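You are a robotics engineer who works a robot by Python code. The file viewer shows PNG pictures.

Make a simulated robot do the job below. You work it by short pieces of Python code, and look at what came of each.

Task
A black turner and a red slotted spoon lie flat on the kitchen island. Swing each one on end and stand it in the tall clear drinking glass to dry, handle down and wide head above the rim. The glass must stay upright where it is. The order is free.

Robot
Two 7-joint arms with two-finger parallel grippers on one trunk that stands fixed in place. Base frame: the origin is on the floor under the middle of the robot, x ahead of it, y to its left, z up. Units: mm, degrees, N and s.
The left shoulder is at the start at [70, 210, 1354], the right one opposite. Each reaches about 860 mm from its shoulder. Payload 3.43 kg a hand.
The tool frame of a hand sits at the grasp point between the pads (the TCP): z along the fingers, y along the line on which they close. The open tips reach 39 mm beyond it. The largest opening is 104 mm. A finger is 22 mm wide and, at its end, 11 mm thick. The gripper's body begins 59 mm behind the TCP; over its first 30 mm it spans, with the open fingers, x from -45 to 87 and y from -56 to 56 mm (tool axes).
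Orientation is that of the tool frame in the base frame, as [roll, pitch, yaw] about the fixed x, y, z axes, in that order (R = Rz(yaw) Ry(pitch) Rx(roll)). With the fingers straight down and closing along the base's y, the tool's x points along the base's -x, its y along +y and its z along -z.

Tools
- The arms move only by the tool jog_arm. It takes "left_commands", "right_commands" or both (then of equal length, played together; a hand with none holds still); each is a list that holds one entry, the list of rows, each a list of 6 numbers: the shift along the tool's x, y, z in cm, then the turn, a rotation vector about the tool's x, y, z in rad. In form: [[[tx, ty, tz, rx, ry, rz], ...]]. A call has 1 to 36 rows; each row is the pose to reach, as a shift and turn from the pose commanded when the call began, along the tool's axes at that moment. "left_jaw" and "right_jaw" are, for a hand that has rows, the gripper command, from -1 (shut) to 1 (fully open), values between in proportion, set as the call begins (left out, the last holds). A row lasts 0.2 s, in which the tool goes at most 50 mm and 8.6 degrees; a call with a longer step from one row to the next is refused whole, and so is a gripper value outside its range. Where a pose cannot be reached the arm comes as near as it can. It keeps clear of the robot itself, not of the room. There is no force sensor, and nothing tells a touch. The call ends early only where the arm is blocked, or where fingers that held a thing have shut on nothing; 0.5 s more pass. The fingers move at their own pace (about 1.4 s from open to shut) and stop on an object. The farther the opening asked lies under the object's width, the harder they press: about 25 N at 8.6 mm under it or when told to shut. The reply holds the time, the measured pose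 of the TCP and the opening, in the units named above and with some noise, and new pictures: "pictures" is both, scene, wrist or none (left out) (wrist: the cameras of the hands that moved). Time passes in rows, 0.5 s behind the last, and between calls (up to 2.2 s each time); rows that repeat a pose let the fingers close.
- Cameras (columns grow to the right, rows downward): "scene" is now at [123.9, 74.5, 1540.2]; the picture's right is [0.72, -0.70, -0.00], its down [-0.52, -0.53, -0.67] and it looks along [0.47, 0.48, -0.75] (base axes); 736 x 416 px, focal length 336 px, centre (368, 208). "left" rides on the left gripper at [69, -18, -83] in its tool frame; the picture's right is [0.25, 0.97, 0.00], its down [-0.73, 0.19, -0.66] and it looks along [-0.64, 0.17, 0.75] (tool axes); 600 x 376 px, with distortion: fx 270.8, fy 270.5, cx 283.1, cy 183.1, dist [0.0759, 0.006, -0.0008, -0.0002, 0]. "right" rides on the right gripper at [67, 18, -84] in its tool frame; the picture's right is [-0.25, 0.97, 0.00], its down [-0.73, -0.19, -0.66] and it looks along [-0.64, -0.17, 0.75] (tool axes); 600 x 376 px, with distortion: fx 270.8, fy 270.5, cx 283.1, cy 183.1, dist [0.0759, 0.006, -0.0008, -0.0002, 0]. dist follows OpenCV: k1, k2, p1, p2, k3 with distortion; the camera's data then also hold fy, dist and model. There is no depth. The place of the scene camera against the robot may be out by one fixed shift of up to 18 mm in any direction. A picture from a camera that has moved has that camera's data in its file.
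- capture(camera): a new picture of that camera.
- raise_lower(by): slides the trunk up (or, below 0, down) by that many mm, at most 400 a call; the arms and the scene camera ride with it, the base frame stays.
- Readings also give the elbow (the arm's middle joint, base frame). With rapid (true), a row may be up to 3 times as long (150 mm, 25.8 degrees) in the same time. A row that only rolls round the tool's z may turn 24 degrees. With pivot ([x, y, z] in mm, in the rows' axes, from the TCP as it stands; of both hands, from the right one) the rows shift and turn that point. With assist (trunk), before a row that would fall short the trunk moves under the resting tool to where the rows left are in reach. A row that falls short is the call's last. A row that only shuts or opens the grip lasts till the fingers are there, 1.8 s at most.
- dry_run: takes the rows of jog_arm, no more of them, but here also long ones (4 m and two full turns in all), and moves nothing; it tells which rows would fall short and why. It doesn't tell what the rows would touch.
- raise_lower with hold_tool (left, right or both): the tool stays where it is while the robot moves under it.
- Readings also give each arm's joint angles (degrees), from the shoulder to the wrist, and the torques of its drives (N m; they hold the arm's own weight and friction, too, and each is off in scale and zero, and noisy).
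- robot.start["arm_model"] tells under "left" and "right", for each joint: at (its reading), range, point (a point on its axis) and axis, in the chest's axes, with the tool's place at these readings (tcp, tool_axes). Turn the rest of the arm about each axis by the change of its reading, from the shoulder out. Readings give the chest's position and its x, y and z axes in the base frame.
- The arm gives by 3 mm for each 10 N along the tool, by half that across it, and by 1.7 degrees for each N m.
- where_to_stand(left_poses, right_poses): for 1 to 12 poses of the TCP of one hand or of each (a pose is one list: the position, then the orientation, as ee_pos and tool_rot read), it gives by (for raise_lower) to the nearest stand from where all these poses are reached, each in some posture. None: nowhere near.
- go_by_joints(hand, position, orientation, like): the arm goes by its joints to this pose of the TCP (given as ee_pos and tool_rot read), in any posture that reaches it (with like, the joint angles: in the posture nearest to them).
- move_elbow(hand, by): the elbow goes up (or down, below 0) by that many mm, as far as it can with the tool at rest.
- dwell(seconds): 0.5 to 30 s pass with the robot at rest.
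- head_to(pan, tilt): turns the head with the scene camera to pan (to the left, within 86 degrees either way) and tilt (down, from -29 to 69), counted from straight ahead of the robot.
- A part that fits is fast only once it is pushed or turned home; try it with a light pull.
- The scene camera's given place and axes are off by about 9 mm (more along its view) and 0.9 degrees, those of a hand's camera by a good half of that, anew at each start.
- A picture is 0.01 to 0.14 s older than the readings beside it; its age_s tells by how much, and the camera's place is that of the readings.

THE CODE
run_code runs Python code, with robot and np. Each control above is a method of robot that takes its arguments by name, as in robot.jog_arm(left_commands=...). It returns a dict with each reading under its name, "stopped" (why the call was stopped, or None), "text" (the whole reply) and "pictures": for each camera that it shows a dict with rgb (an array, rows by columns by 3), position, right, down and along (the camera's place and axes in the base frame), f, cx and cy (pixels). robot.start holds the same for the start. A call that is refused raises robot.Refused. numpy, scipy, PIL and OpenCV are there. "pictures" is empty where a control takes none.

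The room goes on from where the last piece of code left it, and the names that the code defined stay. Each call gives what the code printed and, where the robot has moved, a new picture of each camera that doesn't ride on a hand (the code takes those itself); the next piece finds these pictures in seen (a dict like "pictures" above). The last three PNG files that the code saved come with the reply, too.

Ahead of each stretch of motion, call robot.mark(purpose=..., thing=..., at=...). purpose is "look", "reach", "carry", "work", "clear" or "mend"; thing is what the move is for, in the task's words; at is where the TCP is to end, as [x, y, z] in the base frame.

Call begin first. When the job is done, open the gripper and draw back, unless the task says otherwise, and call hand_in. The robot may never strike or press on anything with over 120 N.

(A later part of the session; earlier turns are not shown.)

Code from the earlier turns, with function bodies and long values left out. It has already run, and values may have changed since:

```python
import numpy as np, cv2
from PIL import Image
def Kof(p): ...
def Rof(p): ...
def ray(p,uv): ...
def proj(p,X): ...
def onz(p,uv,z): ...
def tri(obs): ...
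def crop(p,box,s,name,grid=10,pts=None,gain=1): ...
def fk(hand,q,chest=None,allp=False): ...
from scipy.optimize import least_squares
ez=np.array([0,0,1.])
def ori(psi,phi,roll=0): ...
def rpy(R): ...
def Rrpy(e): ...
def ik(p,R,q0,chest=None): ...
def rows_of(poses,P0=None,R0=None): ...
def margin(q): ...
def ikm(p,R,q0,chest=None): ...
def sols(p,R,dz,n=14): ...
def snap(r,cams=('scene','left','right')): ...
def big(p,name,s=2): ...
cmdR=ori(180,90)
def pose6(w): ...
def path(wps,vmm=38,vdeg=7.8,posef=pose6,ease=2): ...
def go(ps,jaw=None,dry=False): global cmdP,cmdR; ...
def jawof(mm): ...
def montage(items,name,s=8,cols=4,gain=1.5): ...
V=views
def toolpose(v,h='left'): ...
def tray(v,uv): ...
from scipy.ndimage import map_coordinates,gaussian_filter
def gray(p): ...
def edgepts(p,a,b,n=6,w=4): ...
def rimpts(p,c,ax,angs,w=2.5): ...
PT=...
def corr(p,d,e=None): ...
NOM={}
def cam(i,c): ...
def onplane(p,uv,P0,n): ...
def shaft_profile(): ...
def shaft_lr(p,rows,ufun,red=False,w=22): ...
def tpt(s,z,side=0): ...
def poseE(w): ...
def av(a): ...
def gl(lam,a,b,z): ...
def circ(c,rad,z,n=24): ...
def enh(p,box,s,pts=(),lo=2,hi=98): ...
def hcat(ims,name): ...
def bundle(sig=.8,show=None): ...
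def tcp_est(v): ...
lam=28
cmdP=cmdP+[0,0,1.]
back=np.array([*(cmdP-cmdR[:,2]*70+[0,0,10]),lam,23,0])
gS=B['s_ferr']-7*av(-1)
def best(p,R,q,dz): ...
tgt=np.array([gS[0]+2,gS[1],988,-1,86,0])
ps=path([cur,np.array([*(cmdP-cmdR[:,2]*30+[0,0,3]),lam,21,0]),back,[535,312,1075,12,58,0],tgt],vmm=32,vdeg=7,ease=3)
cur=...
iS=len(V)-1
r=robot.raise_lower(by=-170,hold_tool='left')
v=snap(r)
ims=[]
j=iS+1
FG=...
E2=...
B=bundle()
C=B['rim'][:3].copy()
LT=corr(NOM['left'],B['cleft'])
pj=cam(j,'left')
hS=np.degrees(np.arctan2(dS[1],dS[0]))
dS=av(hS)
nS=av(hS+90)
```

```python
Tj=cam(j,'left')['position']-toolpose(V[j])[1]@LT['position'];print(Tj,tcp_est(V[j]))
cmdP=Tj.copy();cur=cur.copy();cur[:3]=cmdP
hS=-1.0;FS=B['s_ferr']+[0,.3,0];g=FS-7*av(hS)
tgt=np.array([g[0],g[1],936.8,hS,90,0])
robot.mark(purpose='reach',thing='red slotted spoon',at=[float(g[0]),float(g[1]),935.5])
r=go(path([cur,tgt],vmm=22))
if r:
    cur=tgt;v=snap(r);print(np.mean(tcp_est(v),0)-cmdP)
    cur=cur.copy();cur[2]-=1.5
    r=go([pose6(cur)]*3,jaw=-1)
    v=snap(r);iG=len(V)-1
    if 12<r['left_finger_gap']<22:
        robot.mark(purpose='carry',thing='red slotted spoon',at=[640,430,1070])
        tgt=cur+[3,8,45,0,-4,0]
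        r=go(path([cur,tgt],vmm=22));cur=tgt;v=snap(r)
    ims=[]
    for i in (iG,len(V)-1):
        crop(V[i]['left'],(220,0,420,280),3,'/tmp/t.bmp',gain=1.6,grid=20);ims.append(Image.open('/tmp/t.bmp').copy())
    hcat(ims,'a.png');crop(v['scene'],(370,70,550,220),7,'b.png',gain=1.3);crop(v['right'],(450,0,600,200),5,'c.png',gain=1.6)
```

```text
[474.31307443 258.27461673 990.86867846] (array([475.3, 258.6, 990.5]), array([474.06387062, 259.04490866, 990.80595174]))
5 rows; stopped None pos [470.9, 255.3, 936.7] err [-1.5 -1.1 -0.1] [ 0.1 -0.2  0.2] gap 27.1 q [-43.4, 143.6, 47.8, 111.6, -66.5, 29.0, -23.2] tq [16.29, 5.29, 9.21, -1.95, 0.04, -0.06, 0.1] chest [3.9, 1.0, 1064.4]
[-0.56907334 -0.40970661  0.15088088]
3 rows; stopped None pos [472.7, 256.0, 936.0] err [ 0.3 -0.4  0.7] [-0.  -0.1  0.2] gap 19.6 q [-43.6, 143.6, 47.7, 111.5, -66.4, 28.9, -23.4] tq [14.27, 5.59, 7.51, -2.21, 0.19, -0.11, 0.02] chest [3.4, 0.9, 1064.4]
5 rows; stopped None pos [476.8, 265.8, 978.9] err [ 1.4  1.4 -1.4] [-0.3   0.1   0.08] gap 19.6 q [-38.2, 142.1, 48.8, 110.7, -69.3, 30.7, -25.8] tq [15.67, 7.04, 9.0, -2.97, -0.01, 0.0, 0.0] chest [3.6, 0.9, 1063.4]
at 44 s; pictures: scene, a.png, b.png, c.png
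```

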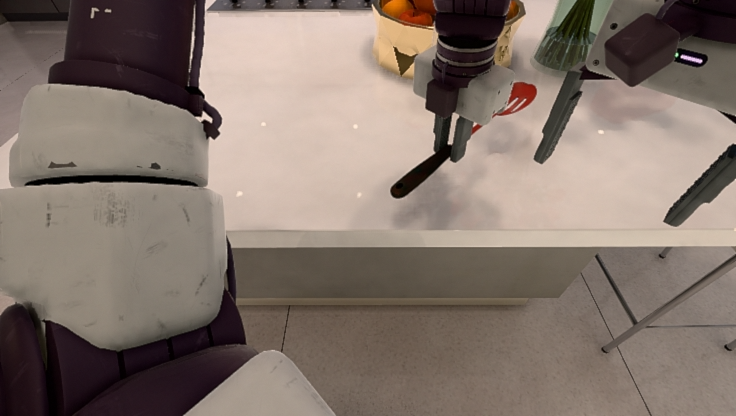

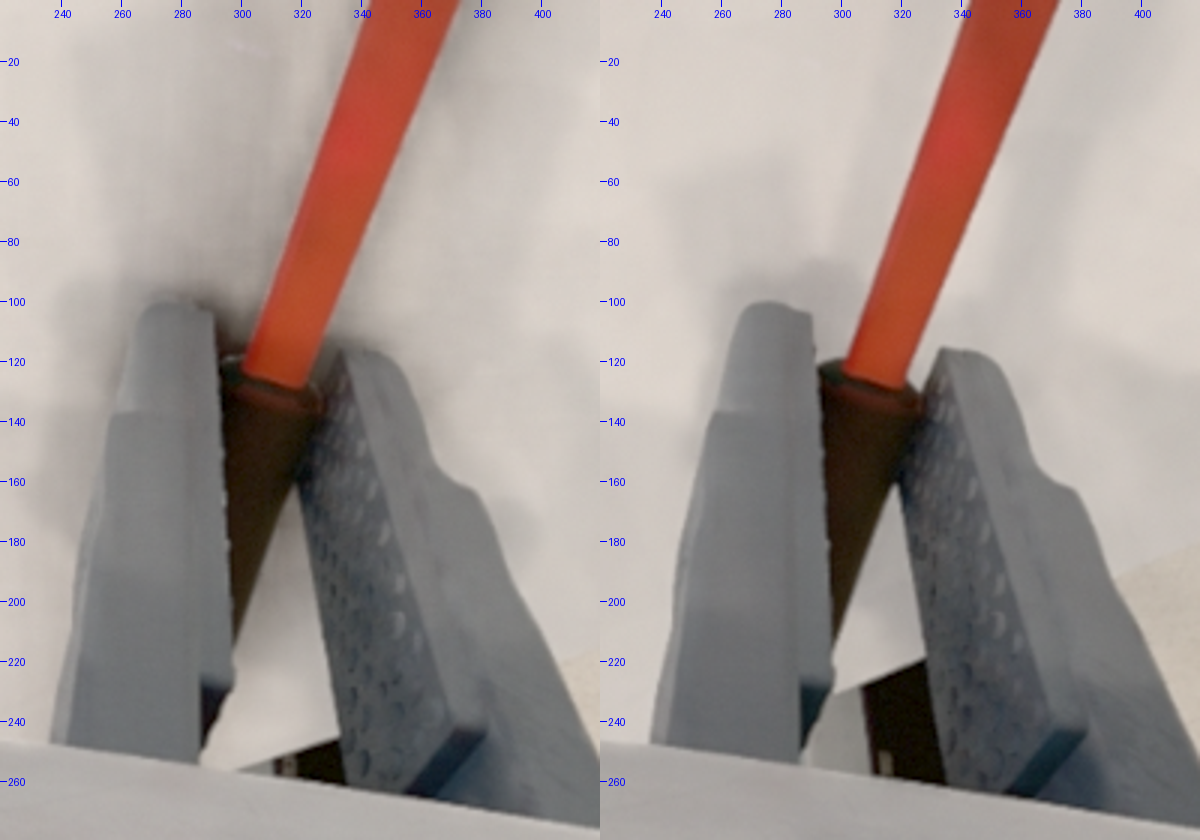

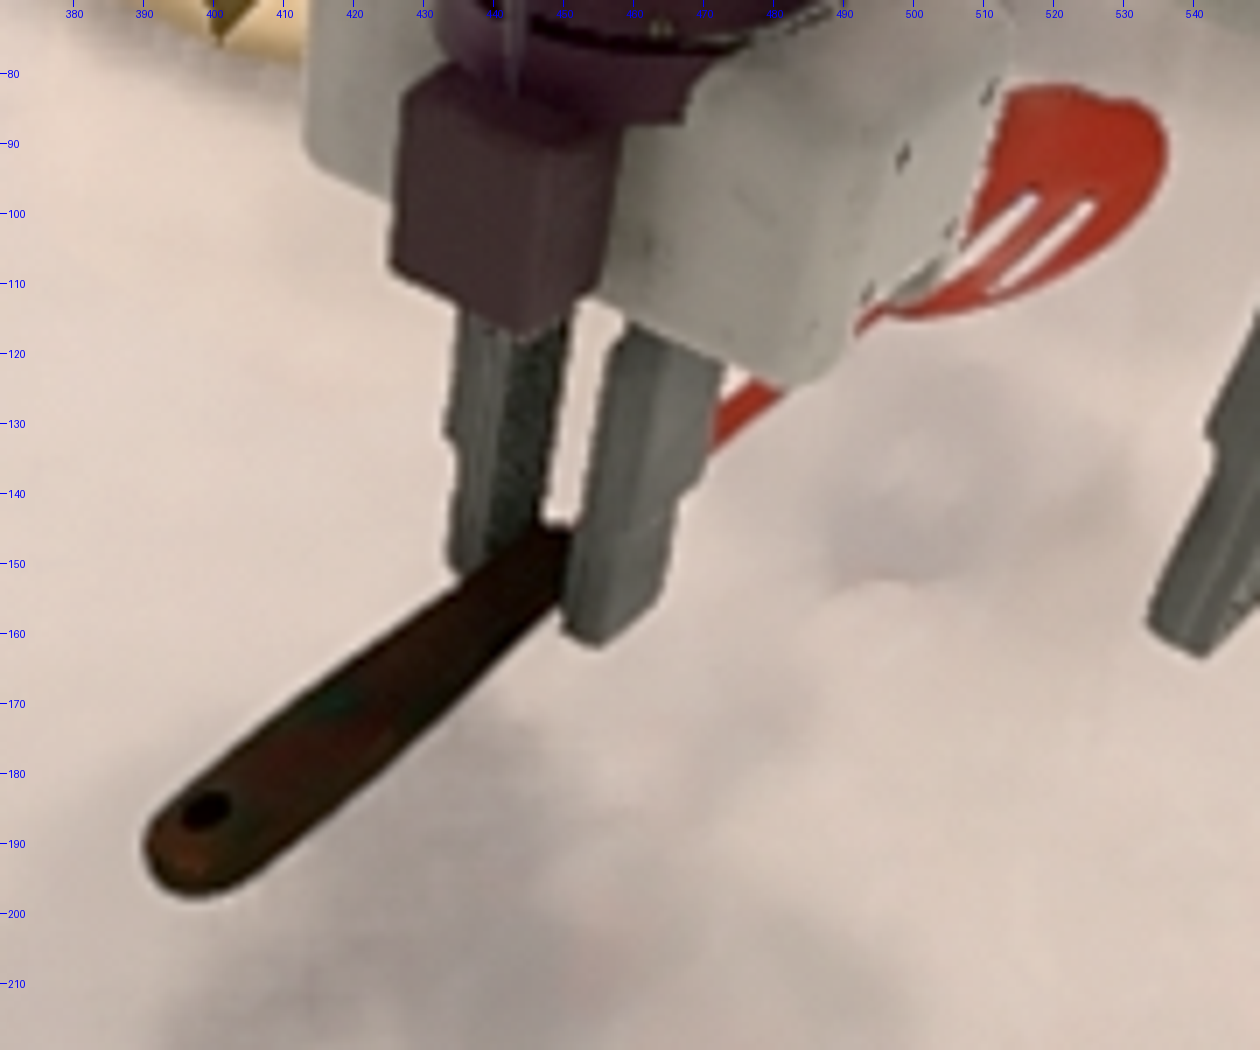

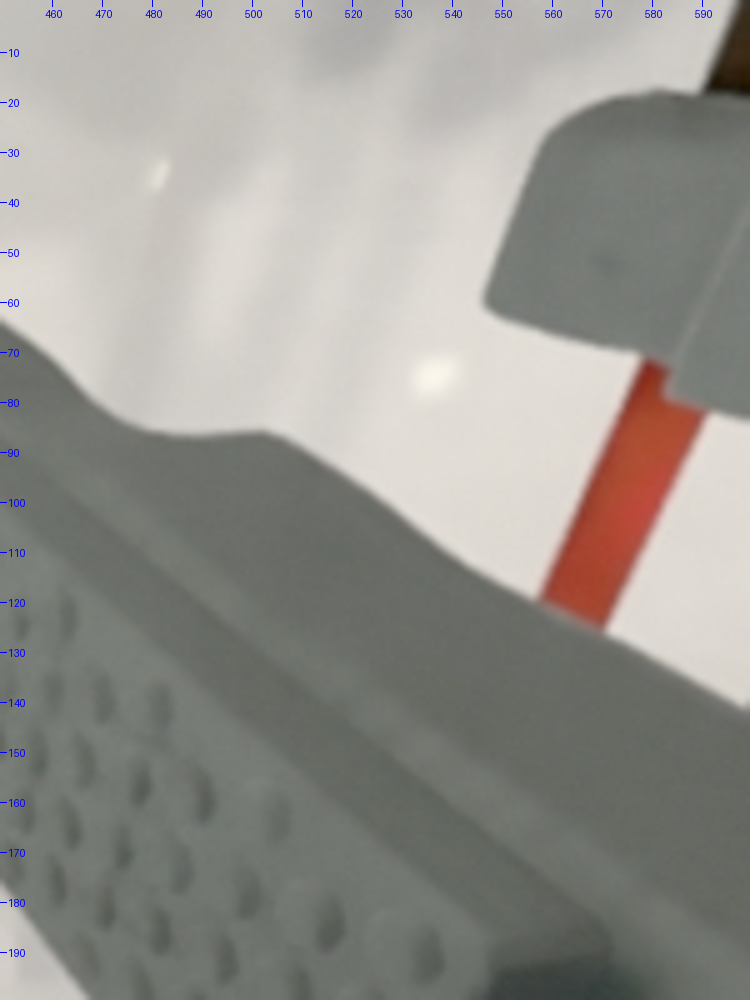

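```python
T=np.mean(tcp_est(V[-1]),0);R=toolpose(V[-1])[1];pS=cam(-1,'scene')
for n,uv in [('end',(392.7,195.7)),('hole',(398.7,185)),('tip',(527,83.5))]:
    print(n,(R.T@(onplane(pS,uv,T,R[:,1])-T)).round(1))
Tg=np.mean(tcp_est(V[iG]),0);Rg_=toolpose(V[iG])[1]
for k in ['s_hole','s_ferr','s_neck','s_slot','s_tip']:print(k,(Rg_.T@(B[k]-Tg)).round(1))
def sil(p,T,R,xs,z):
    g_=gray(p)
    for x in xs:
        X=T+R@[x,0,z];d=X-p['position'];m=np.cross(R[:,0],d);m/=np.linalg.norm(m)
        s=np.arange(-20,20,.05);uv=proj(p,X+s[:,None]*m);pr=map_coordinates(g_,uv.T[::-1],order=1);ins=s[pr<(np.percentile(pr,15)+np.percentile(pr,85))/2]
        mt=R.T@m;print(x,'sil',round(ins[-1]-ins[0],1),'zc',round(z+ins.mean()/mt[2],1),mt.round(2))
sil(pS,T,R,[-100,-85,-70,-55,-40,-25],16)
sil(cam(10,'scene'),np.mean(tcp_est(V[10]),0),toolpose(V[10])[1],[-100,-85,-70,-55,-40,-25],15)
k=iS-1;a_,b_=av(28),av(118)
def ab(X): X=np.array(X)-C;return np.round([X@a_,X@b_,X[2]+C[2]],1)
pk=cam(k,'left');sk=cam(k,'scene')
rp=np.array([(230,149.5),(215,167),(209,187),(209.5,208),(214,222),(221,236),(285,138.5),(312,150.5),(325,161),(340,230),(331,245),(315,257)],float)
X=np.array([onz(pk,u,C[2]) for u in rp]);s=least_squares(lambda c:np.linalg.norm(X[:,:2]-c[:2],axis=1)-c[2],[*C[:2],32]);print('rim now',s.x.round(1),ab([*s.x[:2],C[2]]))
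print('shaft at rim',ab(onplane(pk,(296,148),C+a_*28,a_)),'ferr',ab(onplane(pk,(286.5,174.5),C+a_*22,a_)))
print('hole',ab(onplane(sk,(430.5,162.3),C-a_*17,a_)),'foot',ab(onplane(sk,(430,168),C-a_*21,a_)),'mid',ab(onplane(sk,(434,143),C-a_*3,a_)),'tip',ab(onplane(sk,(467,4),C+a_*100,a_)))
for uv in [(272,252),(281,220),(290,198),(298,181)]:
    o,d=ray(pk,uv);n=a_*np.cos(np.radians(20))-ez*np.sin(np.radians(20));print('edge',ab(onplane(pk,uv,C+a_*28,n)))
```

```text
end [-118.7   -0.    17.6]
hole [-107.5    0.     6.5]
tip [205.2   0.    6.8]
s_hole [-104.6   -2.3   10. ]
s_ferr [ 7.1 -0.2 15.9]
s_neck [114.7  -1.   18.3]
s_slot [159.7   1.9  22.1]
s_tip [208.5   2.1   7.9]
-100 sil 21.4 zc 16.4 [ 0.   -0.85 -0.52]
-85 sil 22.1 zc 16.5 [-0.   -0.85 -0.52]
-70 sil 22.2 zc 16.3 [ 0.   -0.85 -0.52]
-55 sil 21.0 zc 16.2 [-0.   -0.85 -0.52]
-40 sil 19.4 zc 16.1 [ 0.   -0.85 -0.52]
-25 sil 17.4 zc 15.1 [-0.   -0.85 -0.52]
-100 sil 19.1 zc 16.9 [ 0.   -0.63 -0.78]
-85 sil 19.5 zc 16.6 [-0.   -0.63 -0.78]
-70 sil 19.6 zc 16.2 [ 0.   -0.63 -0.78]
-55 sil 19.0 zc 16.1 [ 0.   -0.63 -0.78]
-40 sil 17.0 zc 15.5 [ 0.   -0.63 -0.78]
-25 sil 15.4 zc 15.4 [ 0.   -0.63 -0.78]
rim now [665.8 409.6  33.2] [1.4000e+00 8.0000e-01 1.0489e+03]
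shaft at rim [  28.    -4.6 1051.8] ferr [  22.    -4.7 1033.7]
hole [-1.700e+01 -9.000e-01  9.257e+02] foot [-21.   -2.2 912.1] mid [-3.000e+00 -6.000e-01  9.702e+02] tip [ 100.   -11.7 1218.7]
edge [ -3.8 -14.2 961.5]
edge [  8.9 -11.6 996.5]
edge [  16.3  -11.8 1016.6]
edge [  21.3  -12.6 1030.3]
at 44 s; pictures: none, as the robot has not moved
```

```python
from scipy.optimize import minimize
from scipy.spatial import cKDTree
bo=[(6,'scene',[(372,77),(377,92),(401,104),(501,77),(501.5,90),(489,102),(380,64)]),(6,'left',[(10,26),(88,39),(147,69),(181,106),(192,150),(183,196),(148,234)]),(11,'left',[(70,87),(86,147),(135,196),(93,37),(357,100),(190,220)]),(0,'left',[(200,221),(336,233),(325,207),(277,185)])]
s=least_squares(lambda c:np.concatenate([[np.linalg.norm(onz(cam(i,cn),u,c[2])[:2]-c[:2])-c[3] for u in us] for i,cn,us in bo]),[819,533,1020,135]);BW=s.x;print('bowl',BW.round(),np.abs(s.fun).max().round(1),ab(BW[:3]))
C2=C+a_*.7+b_*.6
TE=np.array([-118,0,17.]);uT=np.array([124,0,-1.5]);uT/=np.linalg.norm(uT)
ss=np.arange(0.5,150,2.5);th=np.linspace(0,2*np.pi,28,endpoint=False)
hw=np.interp(ss,[0,1,3,6,12,45,70,100,121,124,150],[2,5,8.3,10.8,12.3,12.7,11.6,9.8,9.2,5.3,5.3]);ht=np.interp(ss,[0,2,6,45,100,121,124,150],[2,5,7.3,7.7,6.3,6,2,2])
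se=lambda x:np.sign(x)*np.abs(x)**.8
def body(E,u,w):
    n=np.cross(u,w);return (E+ss[:,None,None]*u+(hw[:,None]*se(np.cos(th)))[...,None]*w+(ht[:,None]*se(np.sin(th)))[...,None]*n).reshape(-1,3)
def G2(a,b,z): X=C2+a_*a+b_*b;X[2]=z;return X
Et=G2(-21.5,-2,914);ut=G2(27.5,-5.3,1050)-Et;ut/=np.linalg.norm(ut);wt=b_-ut*(b_@ut);wt/=np.linalg.norm(wt);nt=np.cross(ut,wt)
def d_turn(P):
    D=P-Et;s_=D@ut;y=D@wt;z=D@nt;a=np.interp(s_,ss,hw);b=np.interp(s_,ss,ht)
    k=(np.abs(y/a)**2.5+np.abs(z/b)**2.5)**.4;return (np.hypot(y,z)*(1-1/k)).min()
def d_wall(P):
    P=P[P[:,2]<1051];return (np.interp(P[:,2],[912,1050],[28.3,30.8])-np.linalg.norm(P[:,:2]-C2[:2],axis=1)).min() if len(P) else 99
def oriS(psi,la,lb):
    u=ez+a_*np.tan(np.radians(la))+b_*np.tan(np.radians(lb));u/=np.linalg.norm(u)
    s=least_squares(lambda x:ori(psi,*x)@uT-u,[0,0]);return s.x
def clr(E,R): P=body(E,R@uT,R[:,1]);return round(d_turn(P),1),round(d_wall(P),1)
for psi in [-42,-50,-58]:
  for la in [-8,-11,-14]:
    def f(x):
        R=ori(psi,*oriS(psi,la,x[2]));o=[]
        for z in (914,932,950):
            P=body(G2(x[0],x[1],z),R@uT,R[:,1]);o+=[d_turn(P),d_wall(P)]
        return -min(o)
    s=minimize(f,[4,18,-1],method='Nelder-Mead',options=dict(xatol=.1,fatol=.05,initial_simplex=[[4,18,-1],[7,18,-1],[4,20,-1],[4,18,-3]]))
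    print(psi,la,s.x.round(1),round(-s.fun,1),oriS(psi,la,s.x[2]).round(1))
```

```text
bowl [ 843.  544. 1013.  167.] 8.9 [ 221.2   36.6 1012.7]
-42 -8 [ 3.1 18.7  0.2] 0.2 [-2.3  7.4]
-42 -11 [ 6.3 18.7 -0.9] -0.5 [-2.2 10.6]
-42 -14 [10.9 17.5 -0.5] -1.5 [-3.7 13.3]
-50 -8 [ 3.2 19.  -0.5] 0.7 [-0.5  7.9]
-50 -11 [ 7.1 18.5 -1. ] -0.1 [-0.6 11. ]
-50 -14 [11.5 17.2 -0.7] -1.1 [-1.5 13.8]
-58 -8 [ 4.1 19.  -0.7] 1.1 [0.9 8. ]
-58 -11 [ 8.4 17.9 -0.6] 0.3 [ 0.6 11. ]
-58 -14 [12.5 16.5 -0.3] -0.7 [-0. 14.]
at 44 s; pictures: none, as the robot has not moved
```

```python
E0=cmdP+cmdR@TE
def planS(psi):
    ph,ro=oriS(psi,-11,-1)
    pre=np.array([*G2(-5,14,1070),psi,ph,ro]);fin=np.array([*G2(7,17.7,952.7),psi,ph,ro])
    W=[[*E0,hS,86,0],[440,345,1030,-18,56,1],[*G2(-55,35,1085),psi+7,12,8],pre]
    return W,pre,fin
for psi in [-46,-50,-54]:
    W,pre,fin=planS(psi);ps=path(W,posef=poseE,vmm=30,vdeg=6,ease=3);p2=path([pre,fin],posef=poseE,vmm=20)
    print(psi,end=' ');go(ps+p2,dry=True);print('   ',best(p2[-1][0],p2[-1][1],[-55,119,19,66,53,36,-65],-290))
W,pre,fin=planS(-50);ps=path(W,posef=poseE,vmm=30,vdeg=6,ease=3)
obst=np.r_[[Et+ut*s_ for s_ in range(130,331,10)],[G2(0,0,z) for z in range(910,1051,10)]]
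for p,R in ps[::2]+[ps[-1]]:
    sp=np.array([p+R@[x,0,17] for x in range(-118,209,10)]);hd=np.array([p+R@[x,y,z] for x in(-45,20,87) for y in(-56,0,56) for z in(-50,-120,-200)])
    print(p.round(),(p+R@TE).round(),round(cKDTree(obst).query(sp)[0].min()),round(cKDTree(obst).query(hd)[0].min()))
for t in np.linspace(0,1,9):
    w=pre+(fin-pre)*t;print(round(w[2]),clr(w[:3],ori(*w[3:])))
p,R=poseE(fin);hd=np.array([p+R@[x,y,z] for x in(-45,20) for y in(-60,0,60) for z in(-45,-120,-200,-260)]);print('bowl gap',(np.linalg.norm(hd[:,:2]-BW[:2],axis=1)-BW[3]).min(),hd[:,2].min())
```

```text
-46 28 every row is in reach
    [-59. 119.  20.  65.  60.  34. -63.] e0 m7
-50 29 every row is in reach
    [-65. 119.  26.  59.  63.  40. -58.] e2 m1
-54 29 left hand would fall short: row 27, 28, 29 (row 27: joint 1 at its end (1 is at the shoulder); short by 18.0 mm and 0.0 degrees; another posture of the arm reaches the last pose; with assist the robot looks for a place from which the rows are in reach)
    [-65. 118.  31.  59.  58.  46. -60.] e12 m1
[478. 267. 986.] [362. 270. 959.] 148 137
[ 489.  278. 1017.] [377. 288. 977.] 147 131
[ 505.  295. 1061.] [ 403.  315. 1003.] 149 144
[ 519.  311. 1100.] [ 431.  339. 1024.] 160 168
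[ 533.  326. 1131.] [ 461.  358. 1041.] 164 173
[ 547.  343. 1159.] [ 494.  377. 1058.] 157 176
[ 561.  362. 1182.] [ 528.  393. 1072.] 137 175
[ 577.  380. 1197.] [ 564.  406. 1082.] 106 163
[ 596.  398. 1203.] [ 602.  414. 1085.] 72 139
[ 616.  412. 1193.] [ 638.  418. 1076.] 39 115
[ 625.  419. 1186.] [ 654.  419. 1070.] 25 105
[ 625.  419. 1186.] [ 654.  419. 1070.] 25 105
1070 (np.float64(34.0), 99)
1055 (np.float64(28.4), 99)
1041 (np.float64(23.2), np.float64(7.7))
1026 (np.float64(13.9), np.float64(6.5))
1011 (np.float64(8.7), np.float64(5.3))
997 (np.float64(4.8), np.float64(4.6))
982 (np.float64(2.3), np.float64(4.0))
967 (np.float64(0.9), np.float64(2.7))
953 (np.float64(0.7), np.float64(1.4))
bowl gap 22.74239374064703 1009.9015614591125
at 44 s; pictures: scene
```

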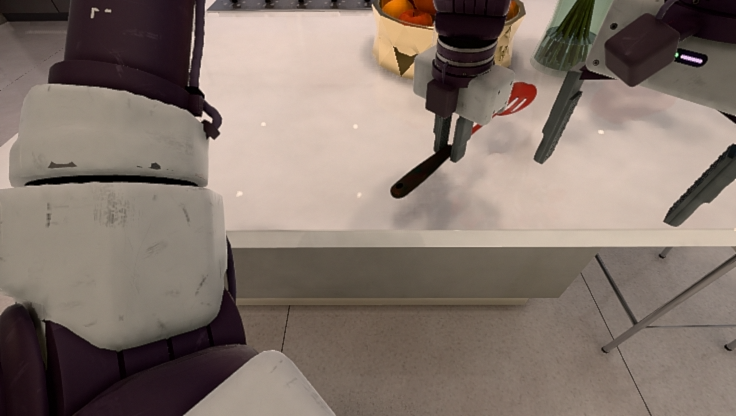

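```python
psi2=-47.5
W,pre,fin=planS(psi2);ps=path(W,posef=poseE,vmm=30,vdeg=6,ease=3)
robot.mark(purpose='carry',thing='red slotted spoon',at=[float(x) for x in poseE(fin)[0]])
r=go(ps);curE=pre.copy()
v=snap(r);big(v['left'],'left.png')
T=np.mean(tcp_est(v),0);R=toolpose(v)[1];print(T-cmdP,ab(T+R@TE),ab(pre[:3]))
pS=cam(-1,'scene')
crop(v['scene'],(400,0,500,115),10,'b.png',gain=1.2,pts=np.r_[proj(pS,[T+R@(TE+uT*s_) for s_ in (0,30,60)]),proj(pS,[Et+ut*s_ for s_ in (0,60,122,145)]),proj(pS,circ(C2,30,911,8)),proj(pS,circ(C2,32.6,1049.5,8))])
```

```text
20 rows; stopped None pos [626.9, 420.3, 1183.2] err [ 2.1  2.1 -2.3] [ 0.01 -0.05  0.39] gap 19.6 q [-53.4, 108.9, 59.4, 74.0, 4.6, 46.9, -86.0] tq [14.42, 12.52, 12.4, -0.45, 1.99, -0.37, 0.06] chest [3.8, 2.5, 1062.5]
[ 2.25969502  1.8723498  -1.6080079 ] [  -1.2   15.3 1068.4] [  -4.3   14.6 1070. ]
at 49 s; pictures: scene, left.png, b.png
```

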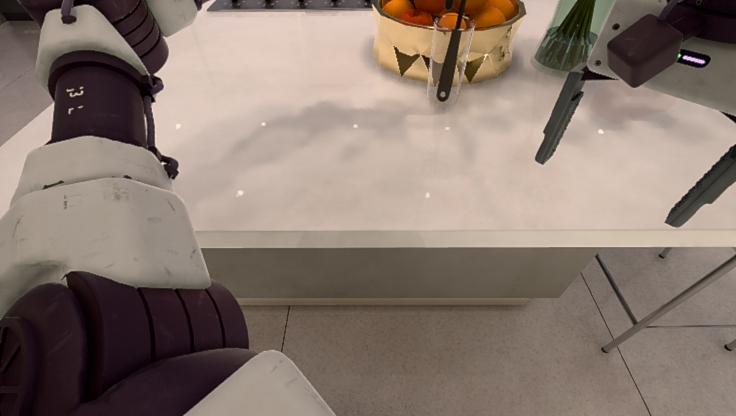

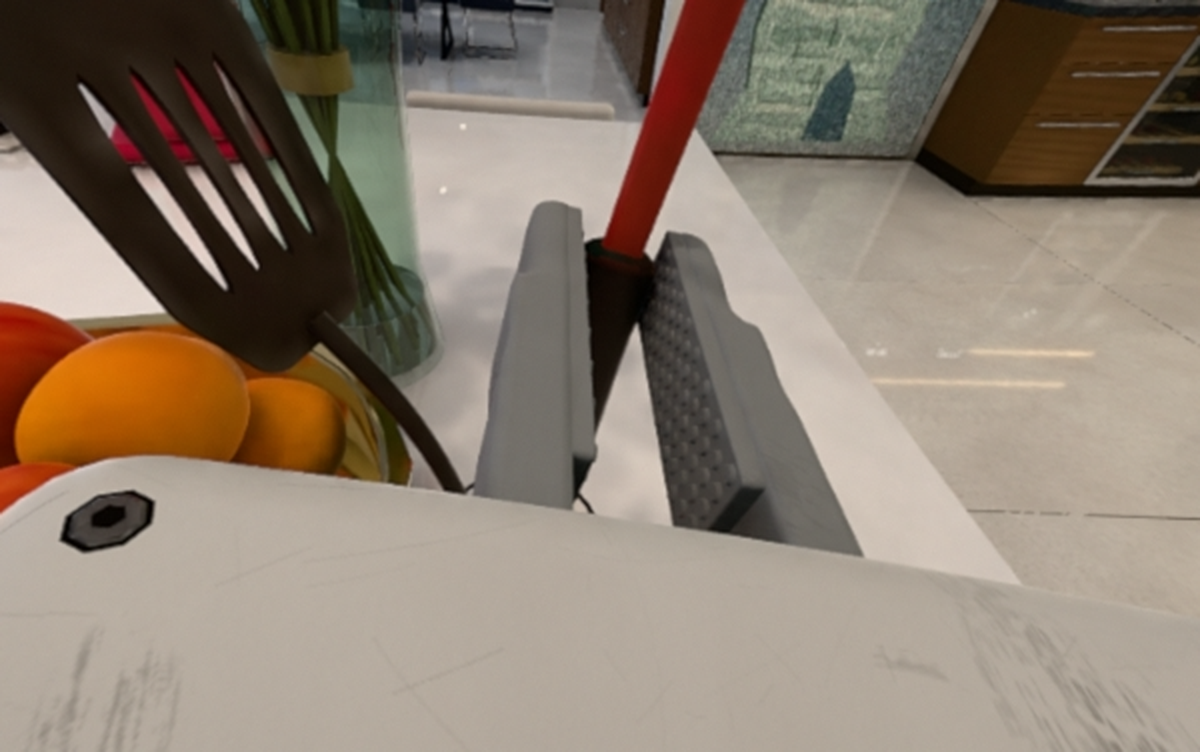

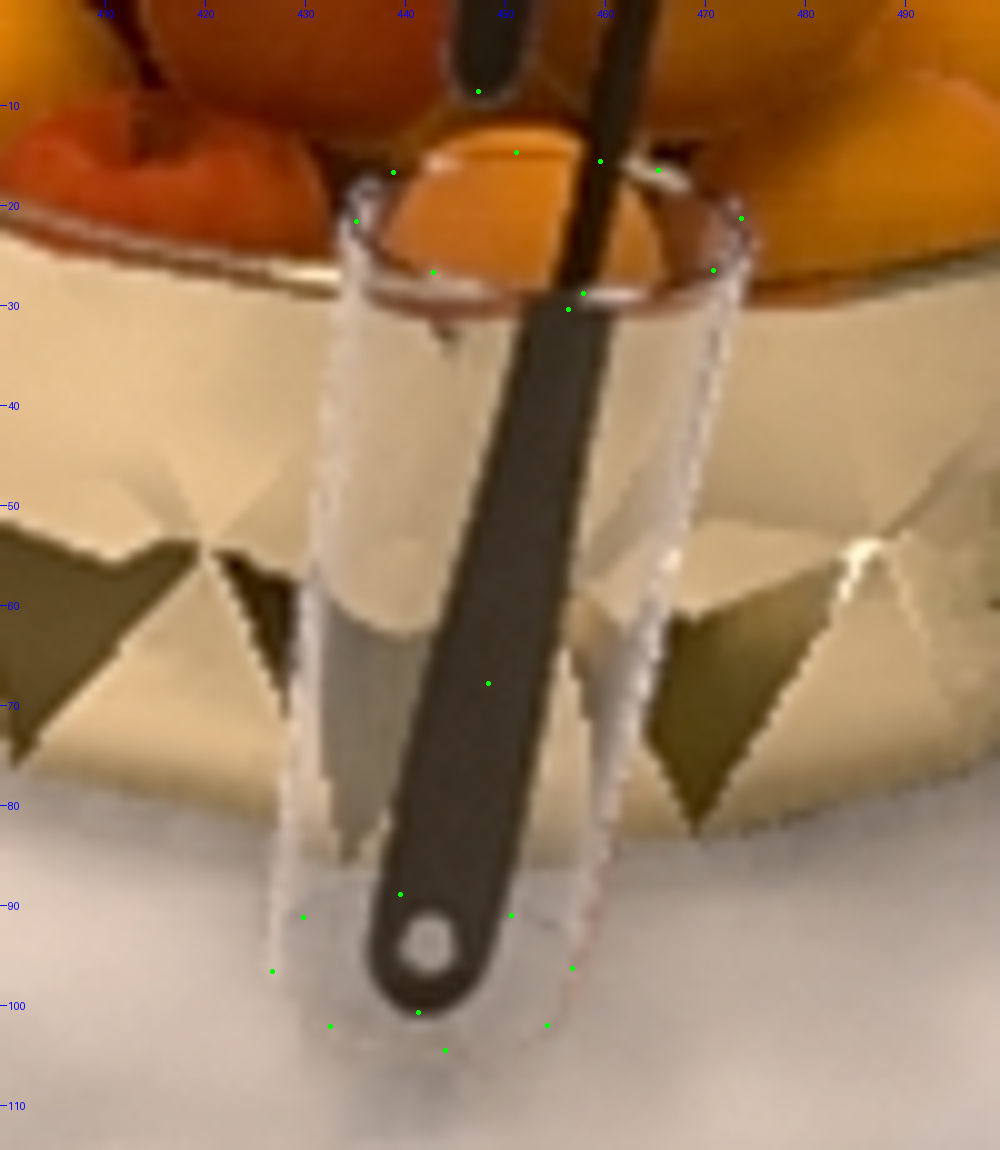

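```python
cmdP=cmdP+[2.1,1.8,-1.0];curE[:3]=cmdP+cmdR@TE
mid=pre+(fin-pre)*0.78
r=go(path([curE,mid],posef=poseE,vmm=18));curE=mid.copy()
def check():
    global v,T,R
    v=snap(r)
    T=np.mean(tcp_est(v),0);R=toolpose(v)[1];print(T-cmdP,ab(T+R@TE),ab(curE[:3]),clr(T+R@TE,R))
    pS=cam(-1,'scene')
    crop(v['scene'],(400,0,500,115),10,'b.png',gain=1.4,pts=np.r_[proj(pS,[T+R@(TE+uT*s_) for s_ in (0,30,60)]),proj(pS,[Et+ut*s_ for s_ in (0,60,122,145)]),proj(pS,circ(C2,30,911,8)),proj(pS,circ(C2,32.6,1049.5,8))])
    crop(v['left'],(130,0,480,290),4,'a.png',gain=1.5,grid=20,pts=proj(cam(-1,'left'),circ(C2,32.6,1049.5,36)))
check()
```

```text
8 rows; stopped None pos [631.2, 424.1, 1095.0] err [-0.5 -1.   1. ] [ 0.04 -0.03  0.2 ] gap 19.6 q [-58.9, 109.6, 44.0, 74.1, 28.7, 43.8, -80.4] tq [15.45, 10.19, 11.88, -0.51, 1.98, -0.49, 0.05] chest [3.8, 2.5, 1062.3]
[-0.82509407 -1.84493572  1.15778606] [  3.6  16.4 979.7] [  5.1  17.5 978.5] (np.float64(1.1), np.float64(3.8))
at 51 s; pictures: scene, b.png, a.png
```

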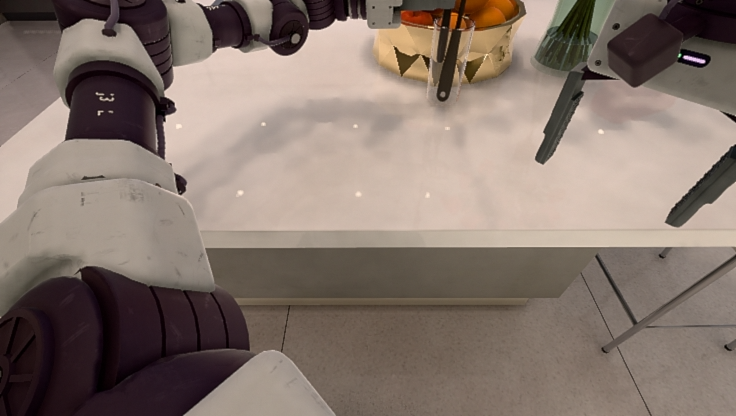

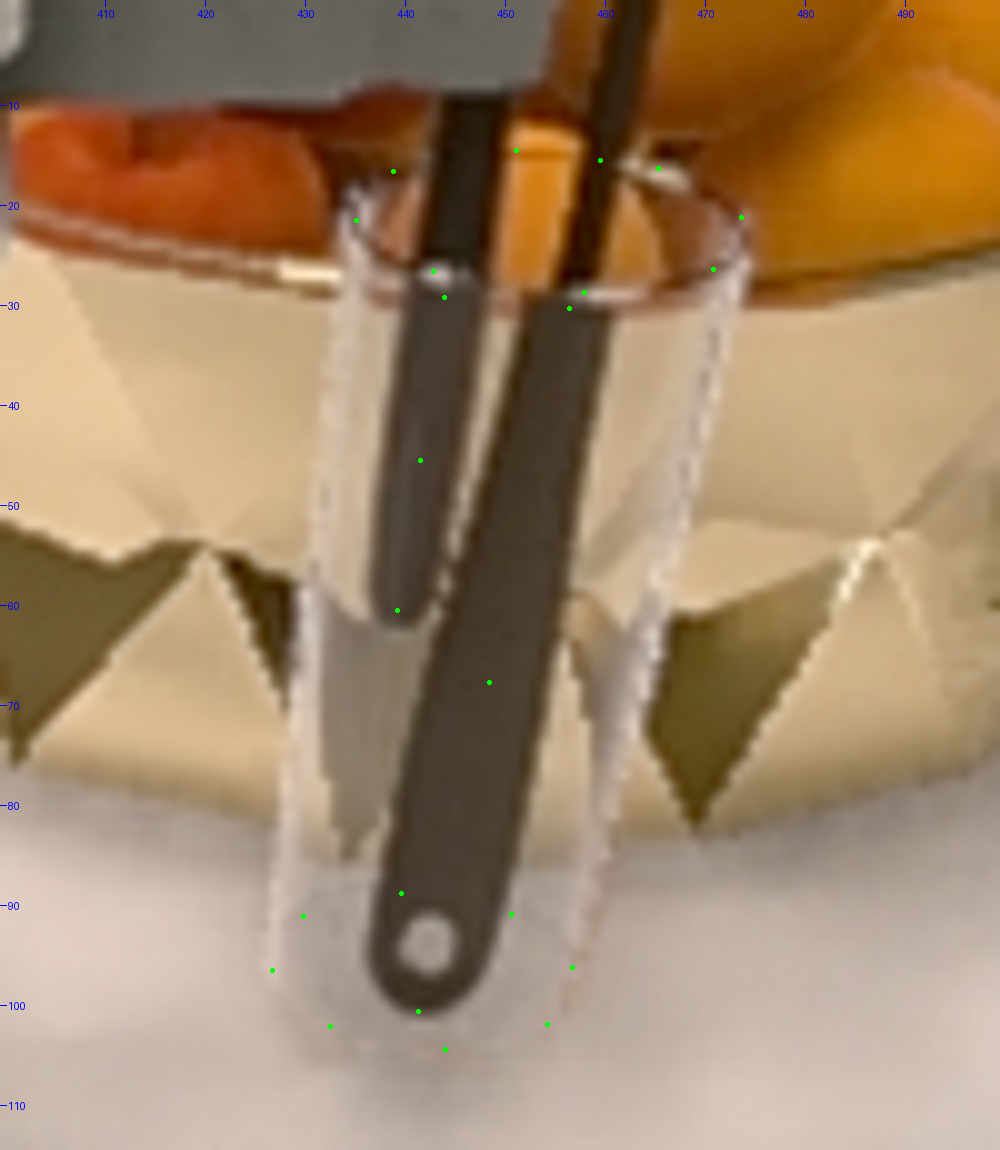

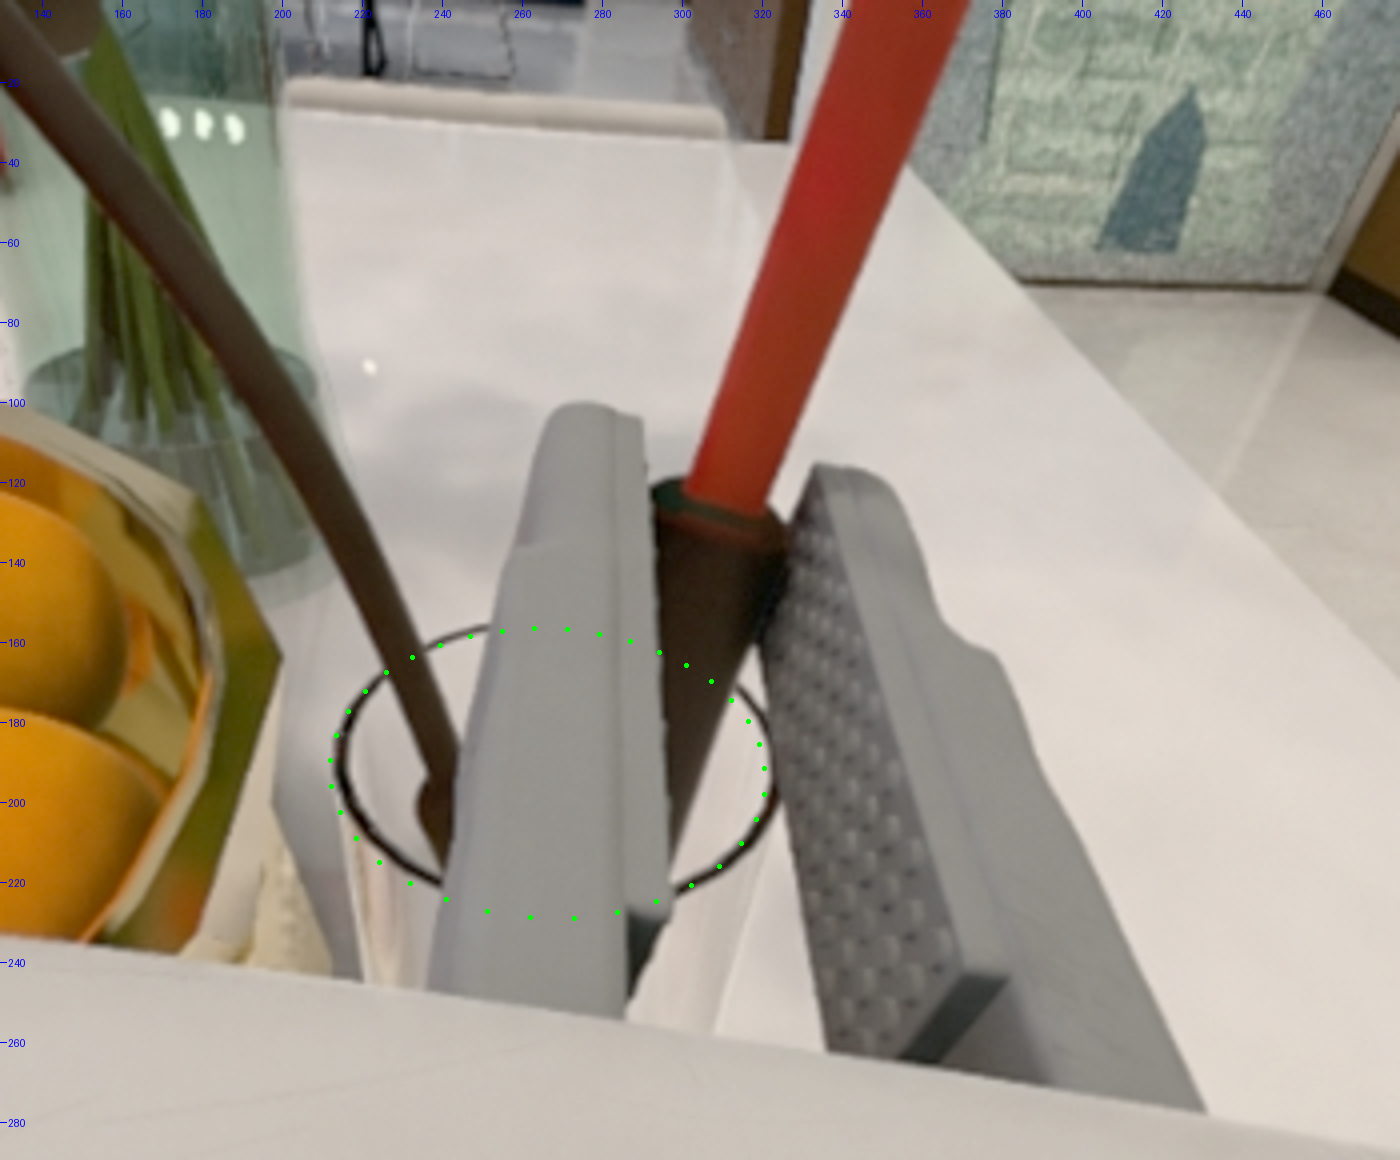

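```python
f2=fin.copy();f2[:3]+=1.5*b_+0.5*a_-0.5*ez
r=go(path([curE,f2],posef=poseE,vmm=16));curE=f2.copy()
check()
```

```text
4 rows; stopped None pos [632.5, 427.7, 1067.5] err [-0.9 -0.9 -0.2] [-0.06  0.02 -0.11] gap 19.6 q [-63.0, 111.3, 40.2, 71.0, 38.7, 43.6, -76.4] tq [15.62, 9.07, 11.33, -1.08, 1.94, -0.45, 0.02] chest [3.9, 2.5, 1062.7]
[-1.36317974 -1.22037395 -0.34791278] [  6.3  19.2 951.8] [  8.2  19.8 952.2] (np.float64(1.3), np.float64(1.0))
at 53 s; pictures: scene, b.png, a.png
```

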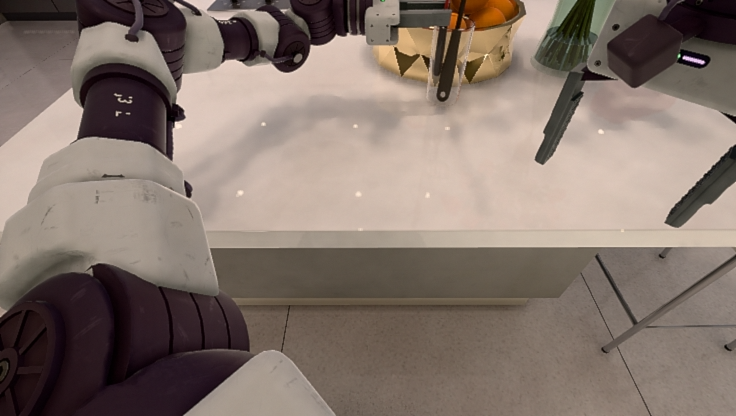

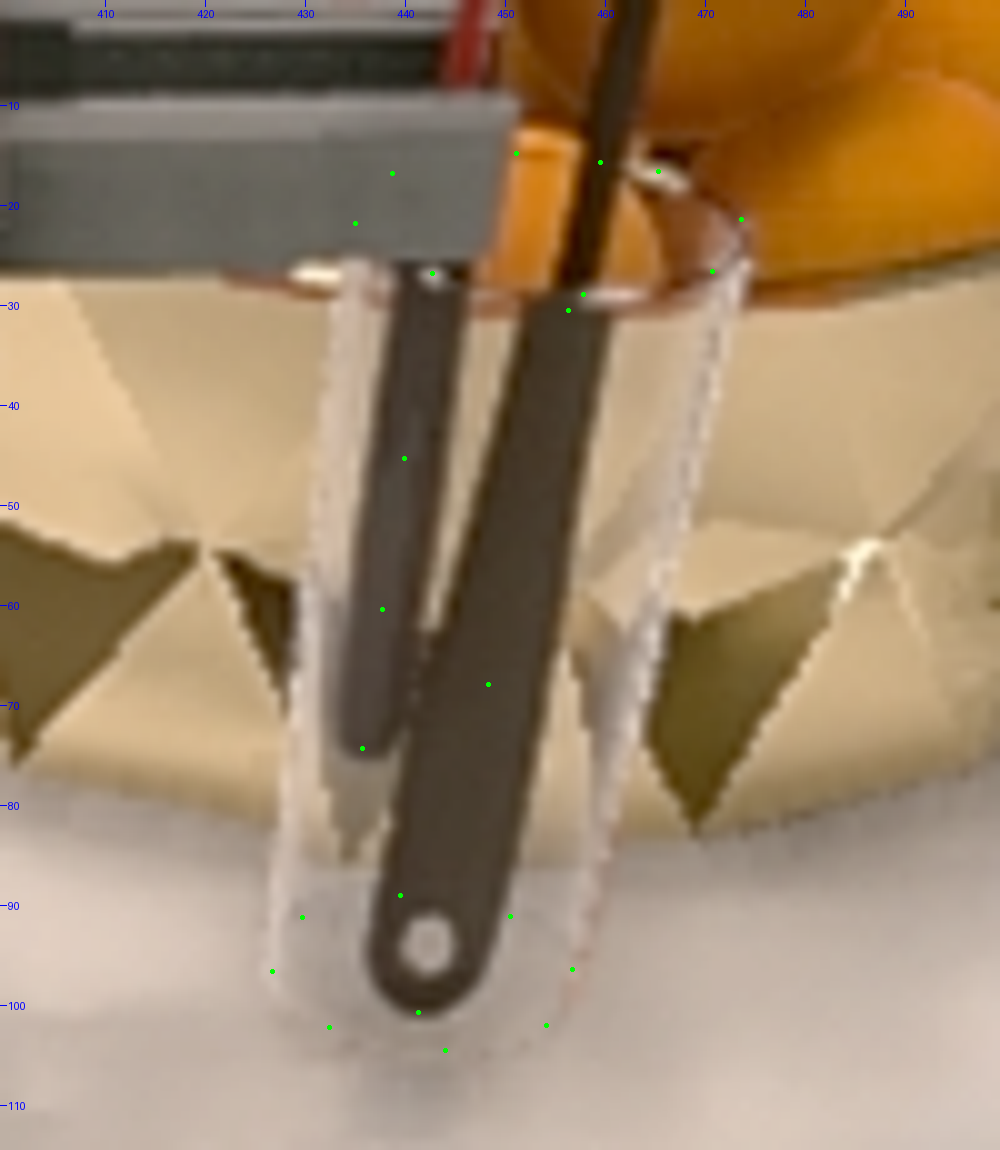

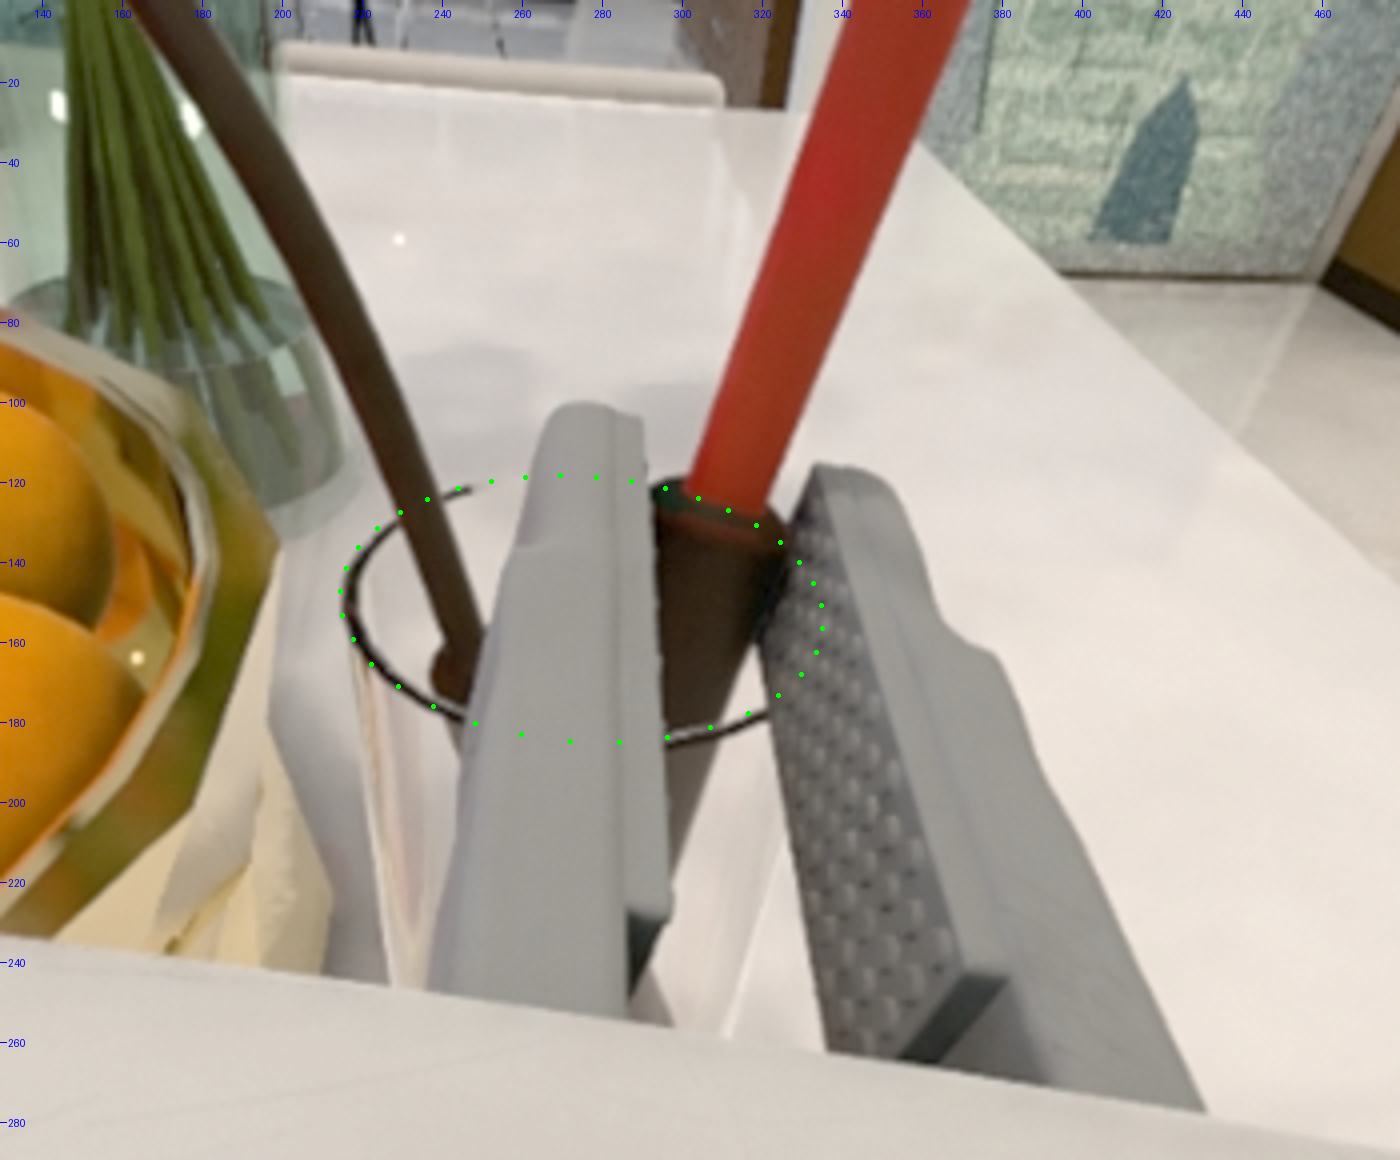

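```python
robot.mark(purpose='clear',thing='red slotted spoon',at=[float(x) for x in cmdP])
r=go([poseE(curE)],jaw=jawof(26))
check()
```

```text
1 rows; stopped None pos [632.4, 427.2, 1067.6] err [-1.  -1.4 -0.1] [-0.14  0.08 -0.31] gap 26.5 q [-63.0, 111.3, 40.2, 71.1, 38.7, 43.5, -76.4] tq [15.35, 8.92, 11.0, -0.79, 1.74, -0.53, 0.03] chest [3.8, 2.5, 1062.7]
[-1.5208403  -1.81003301 -0.18796296] [  5.7  18.6 952. ] [  8.2  19.8 952.2] (np.float64(0.7), np.float64(1.4))
at 54 s; pictures: scene, b.png, a.png
```

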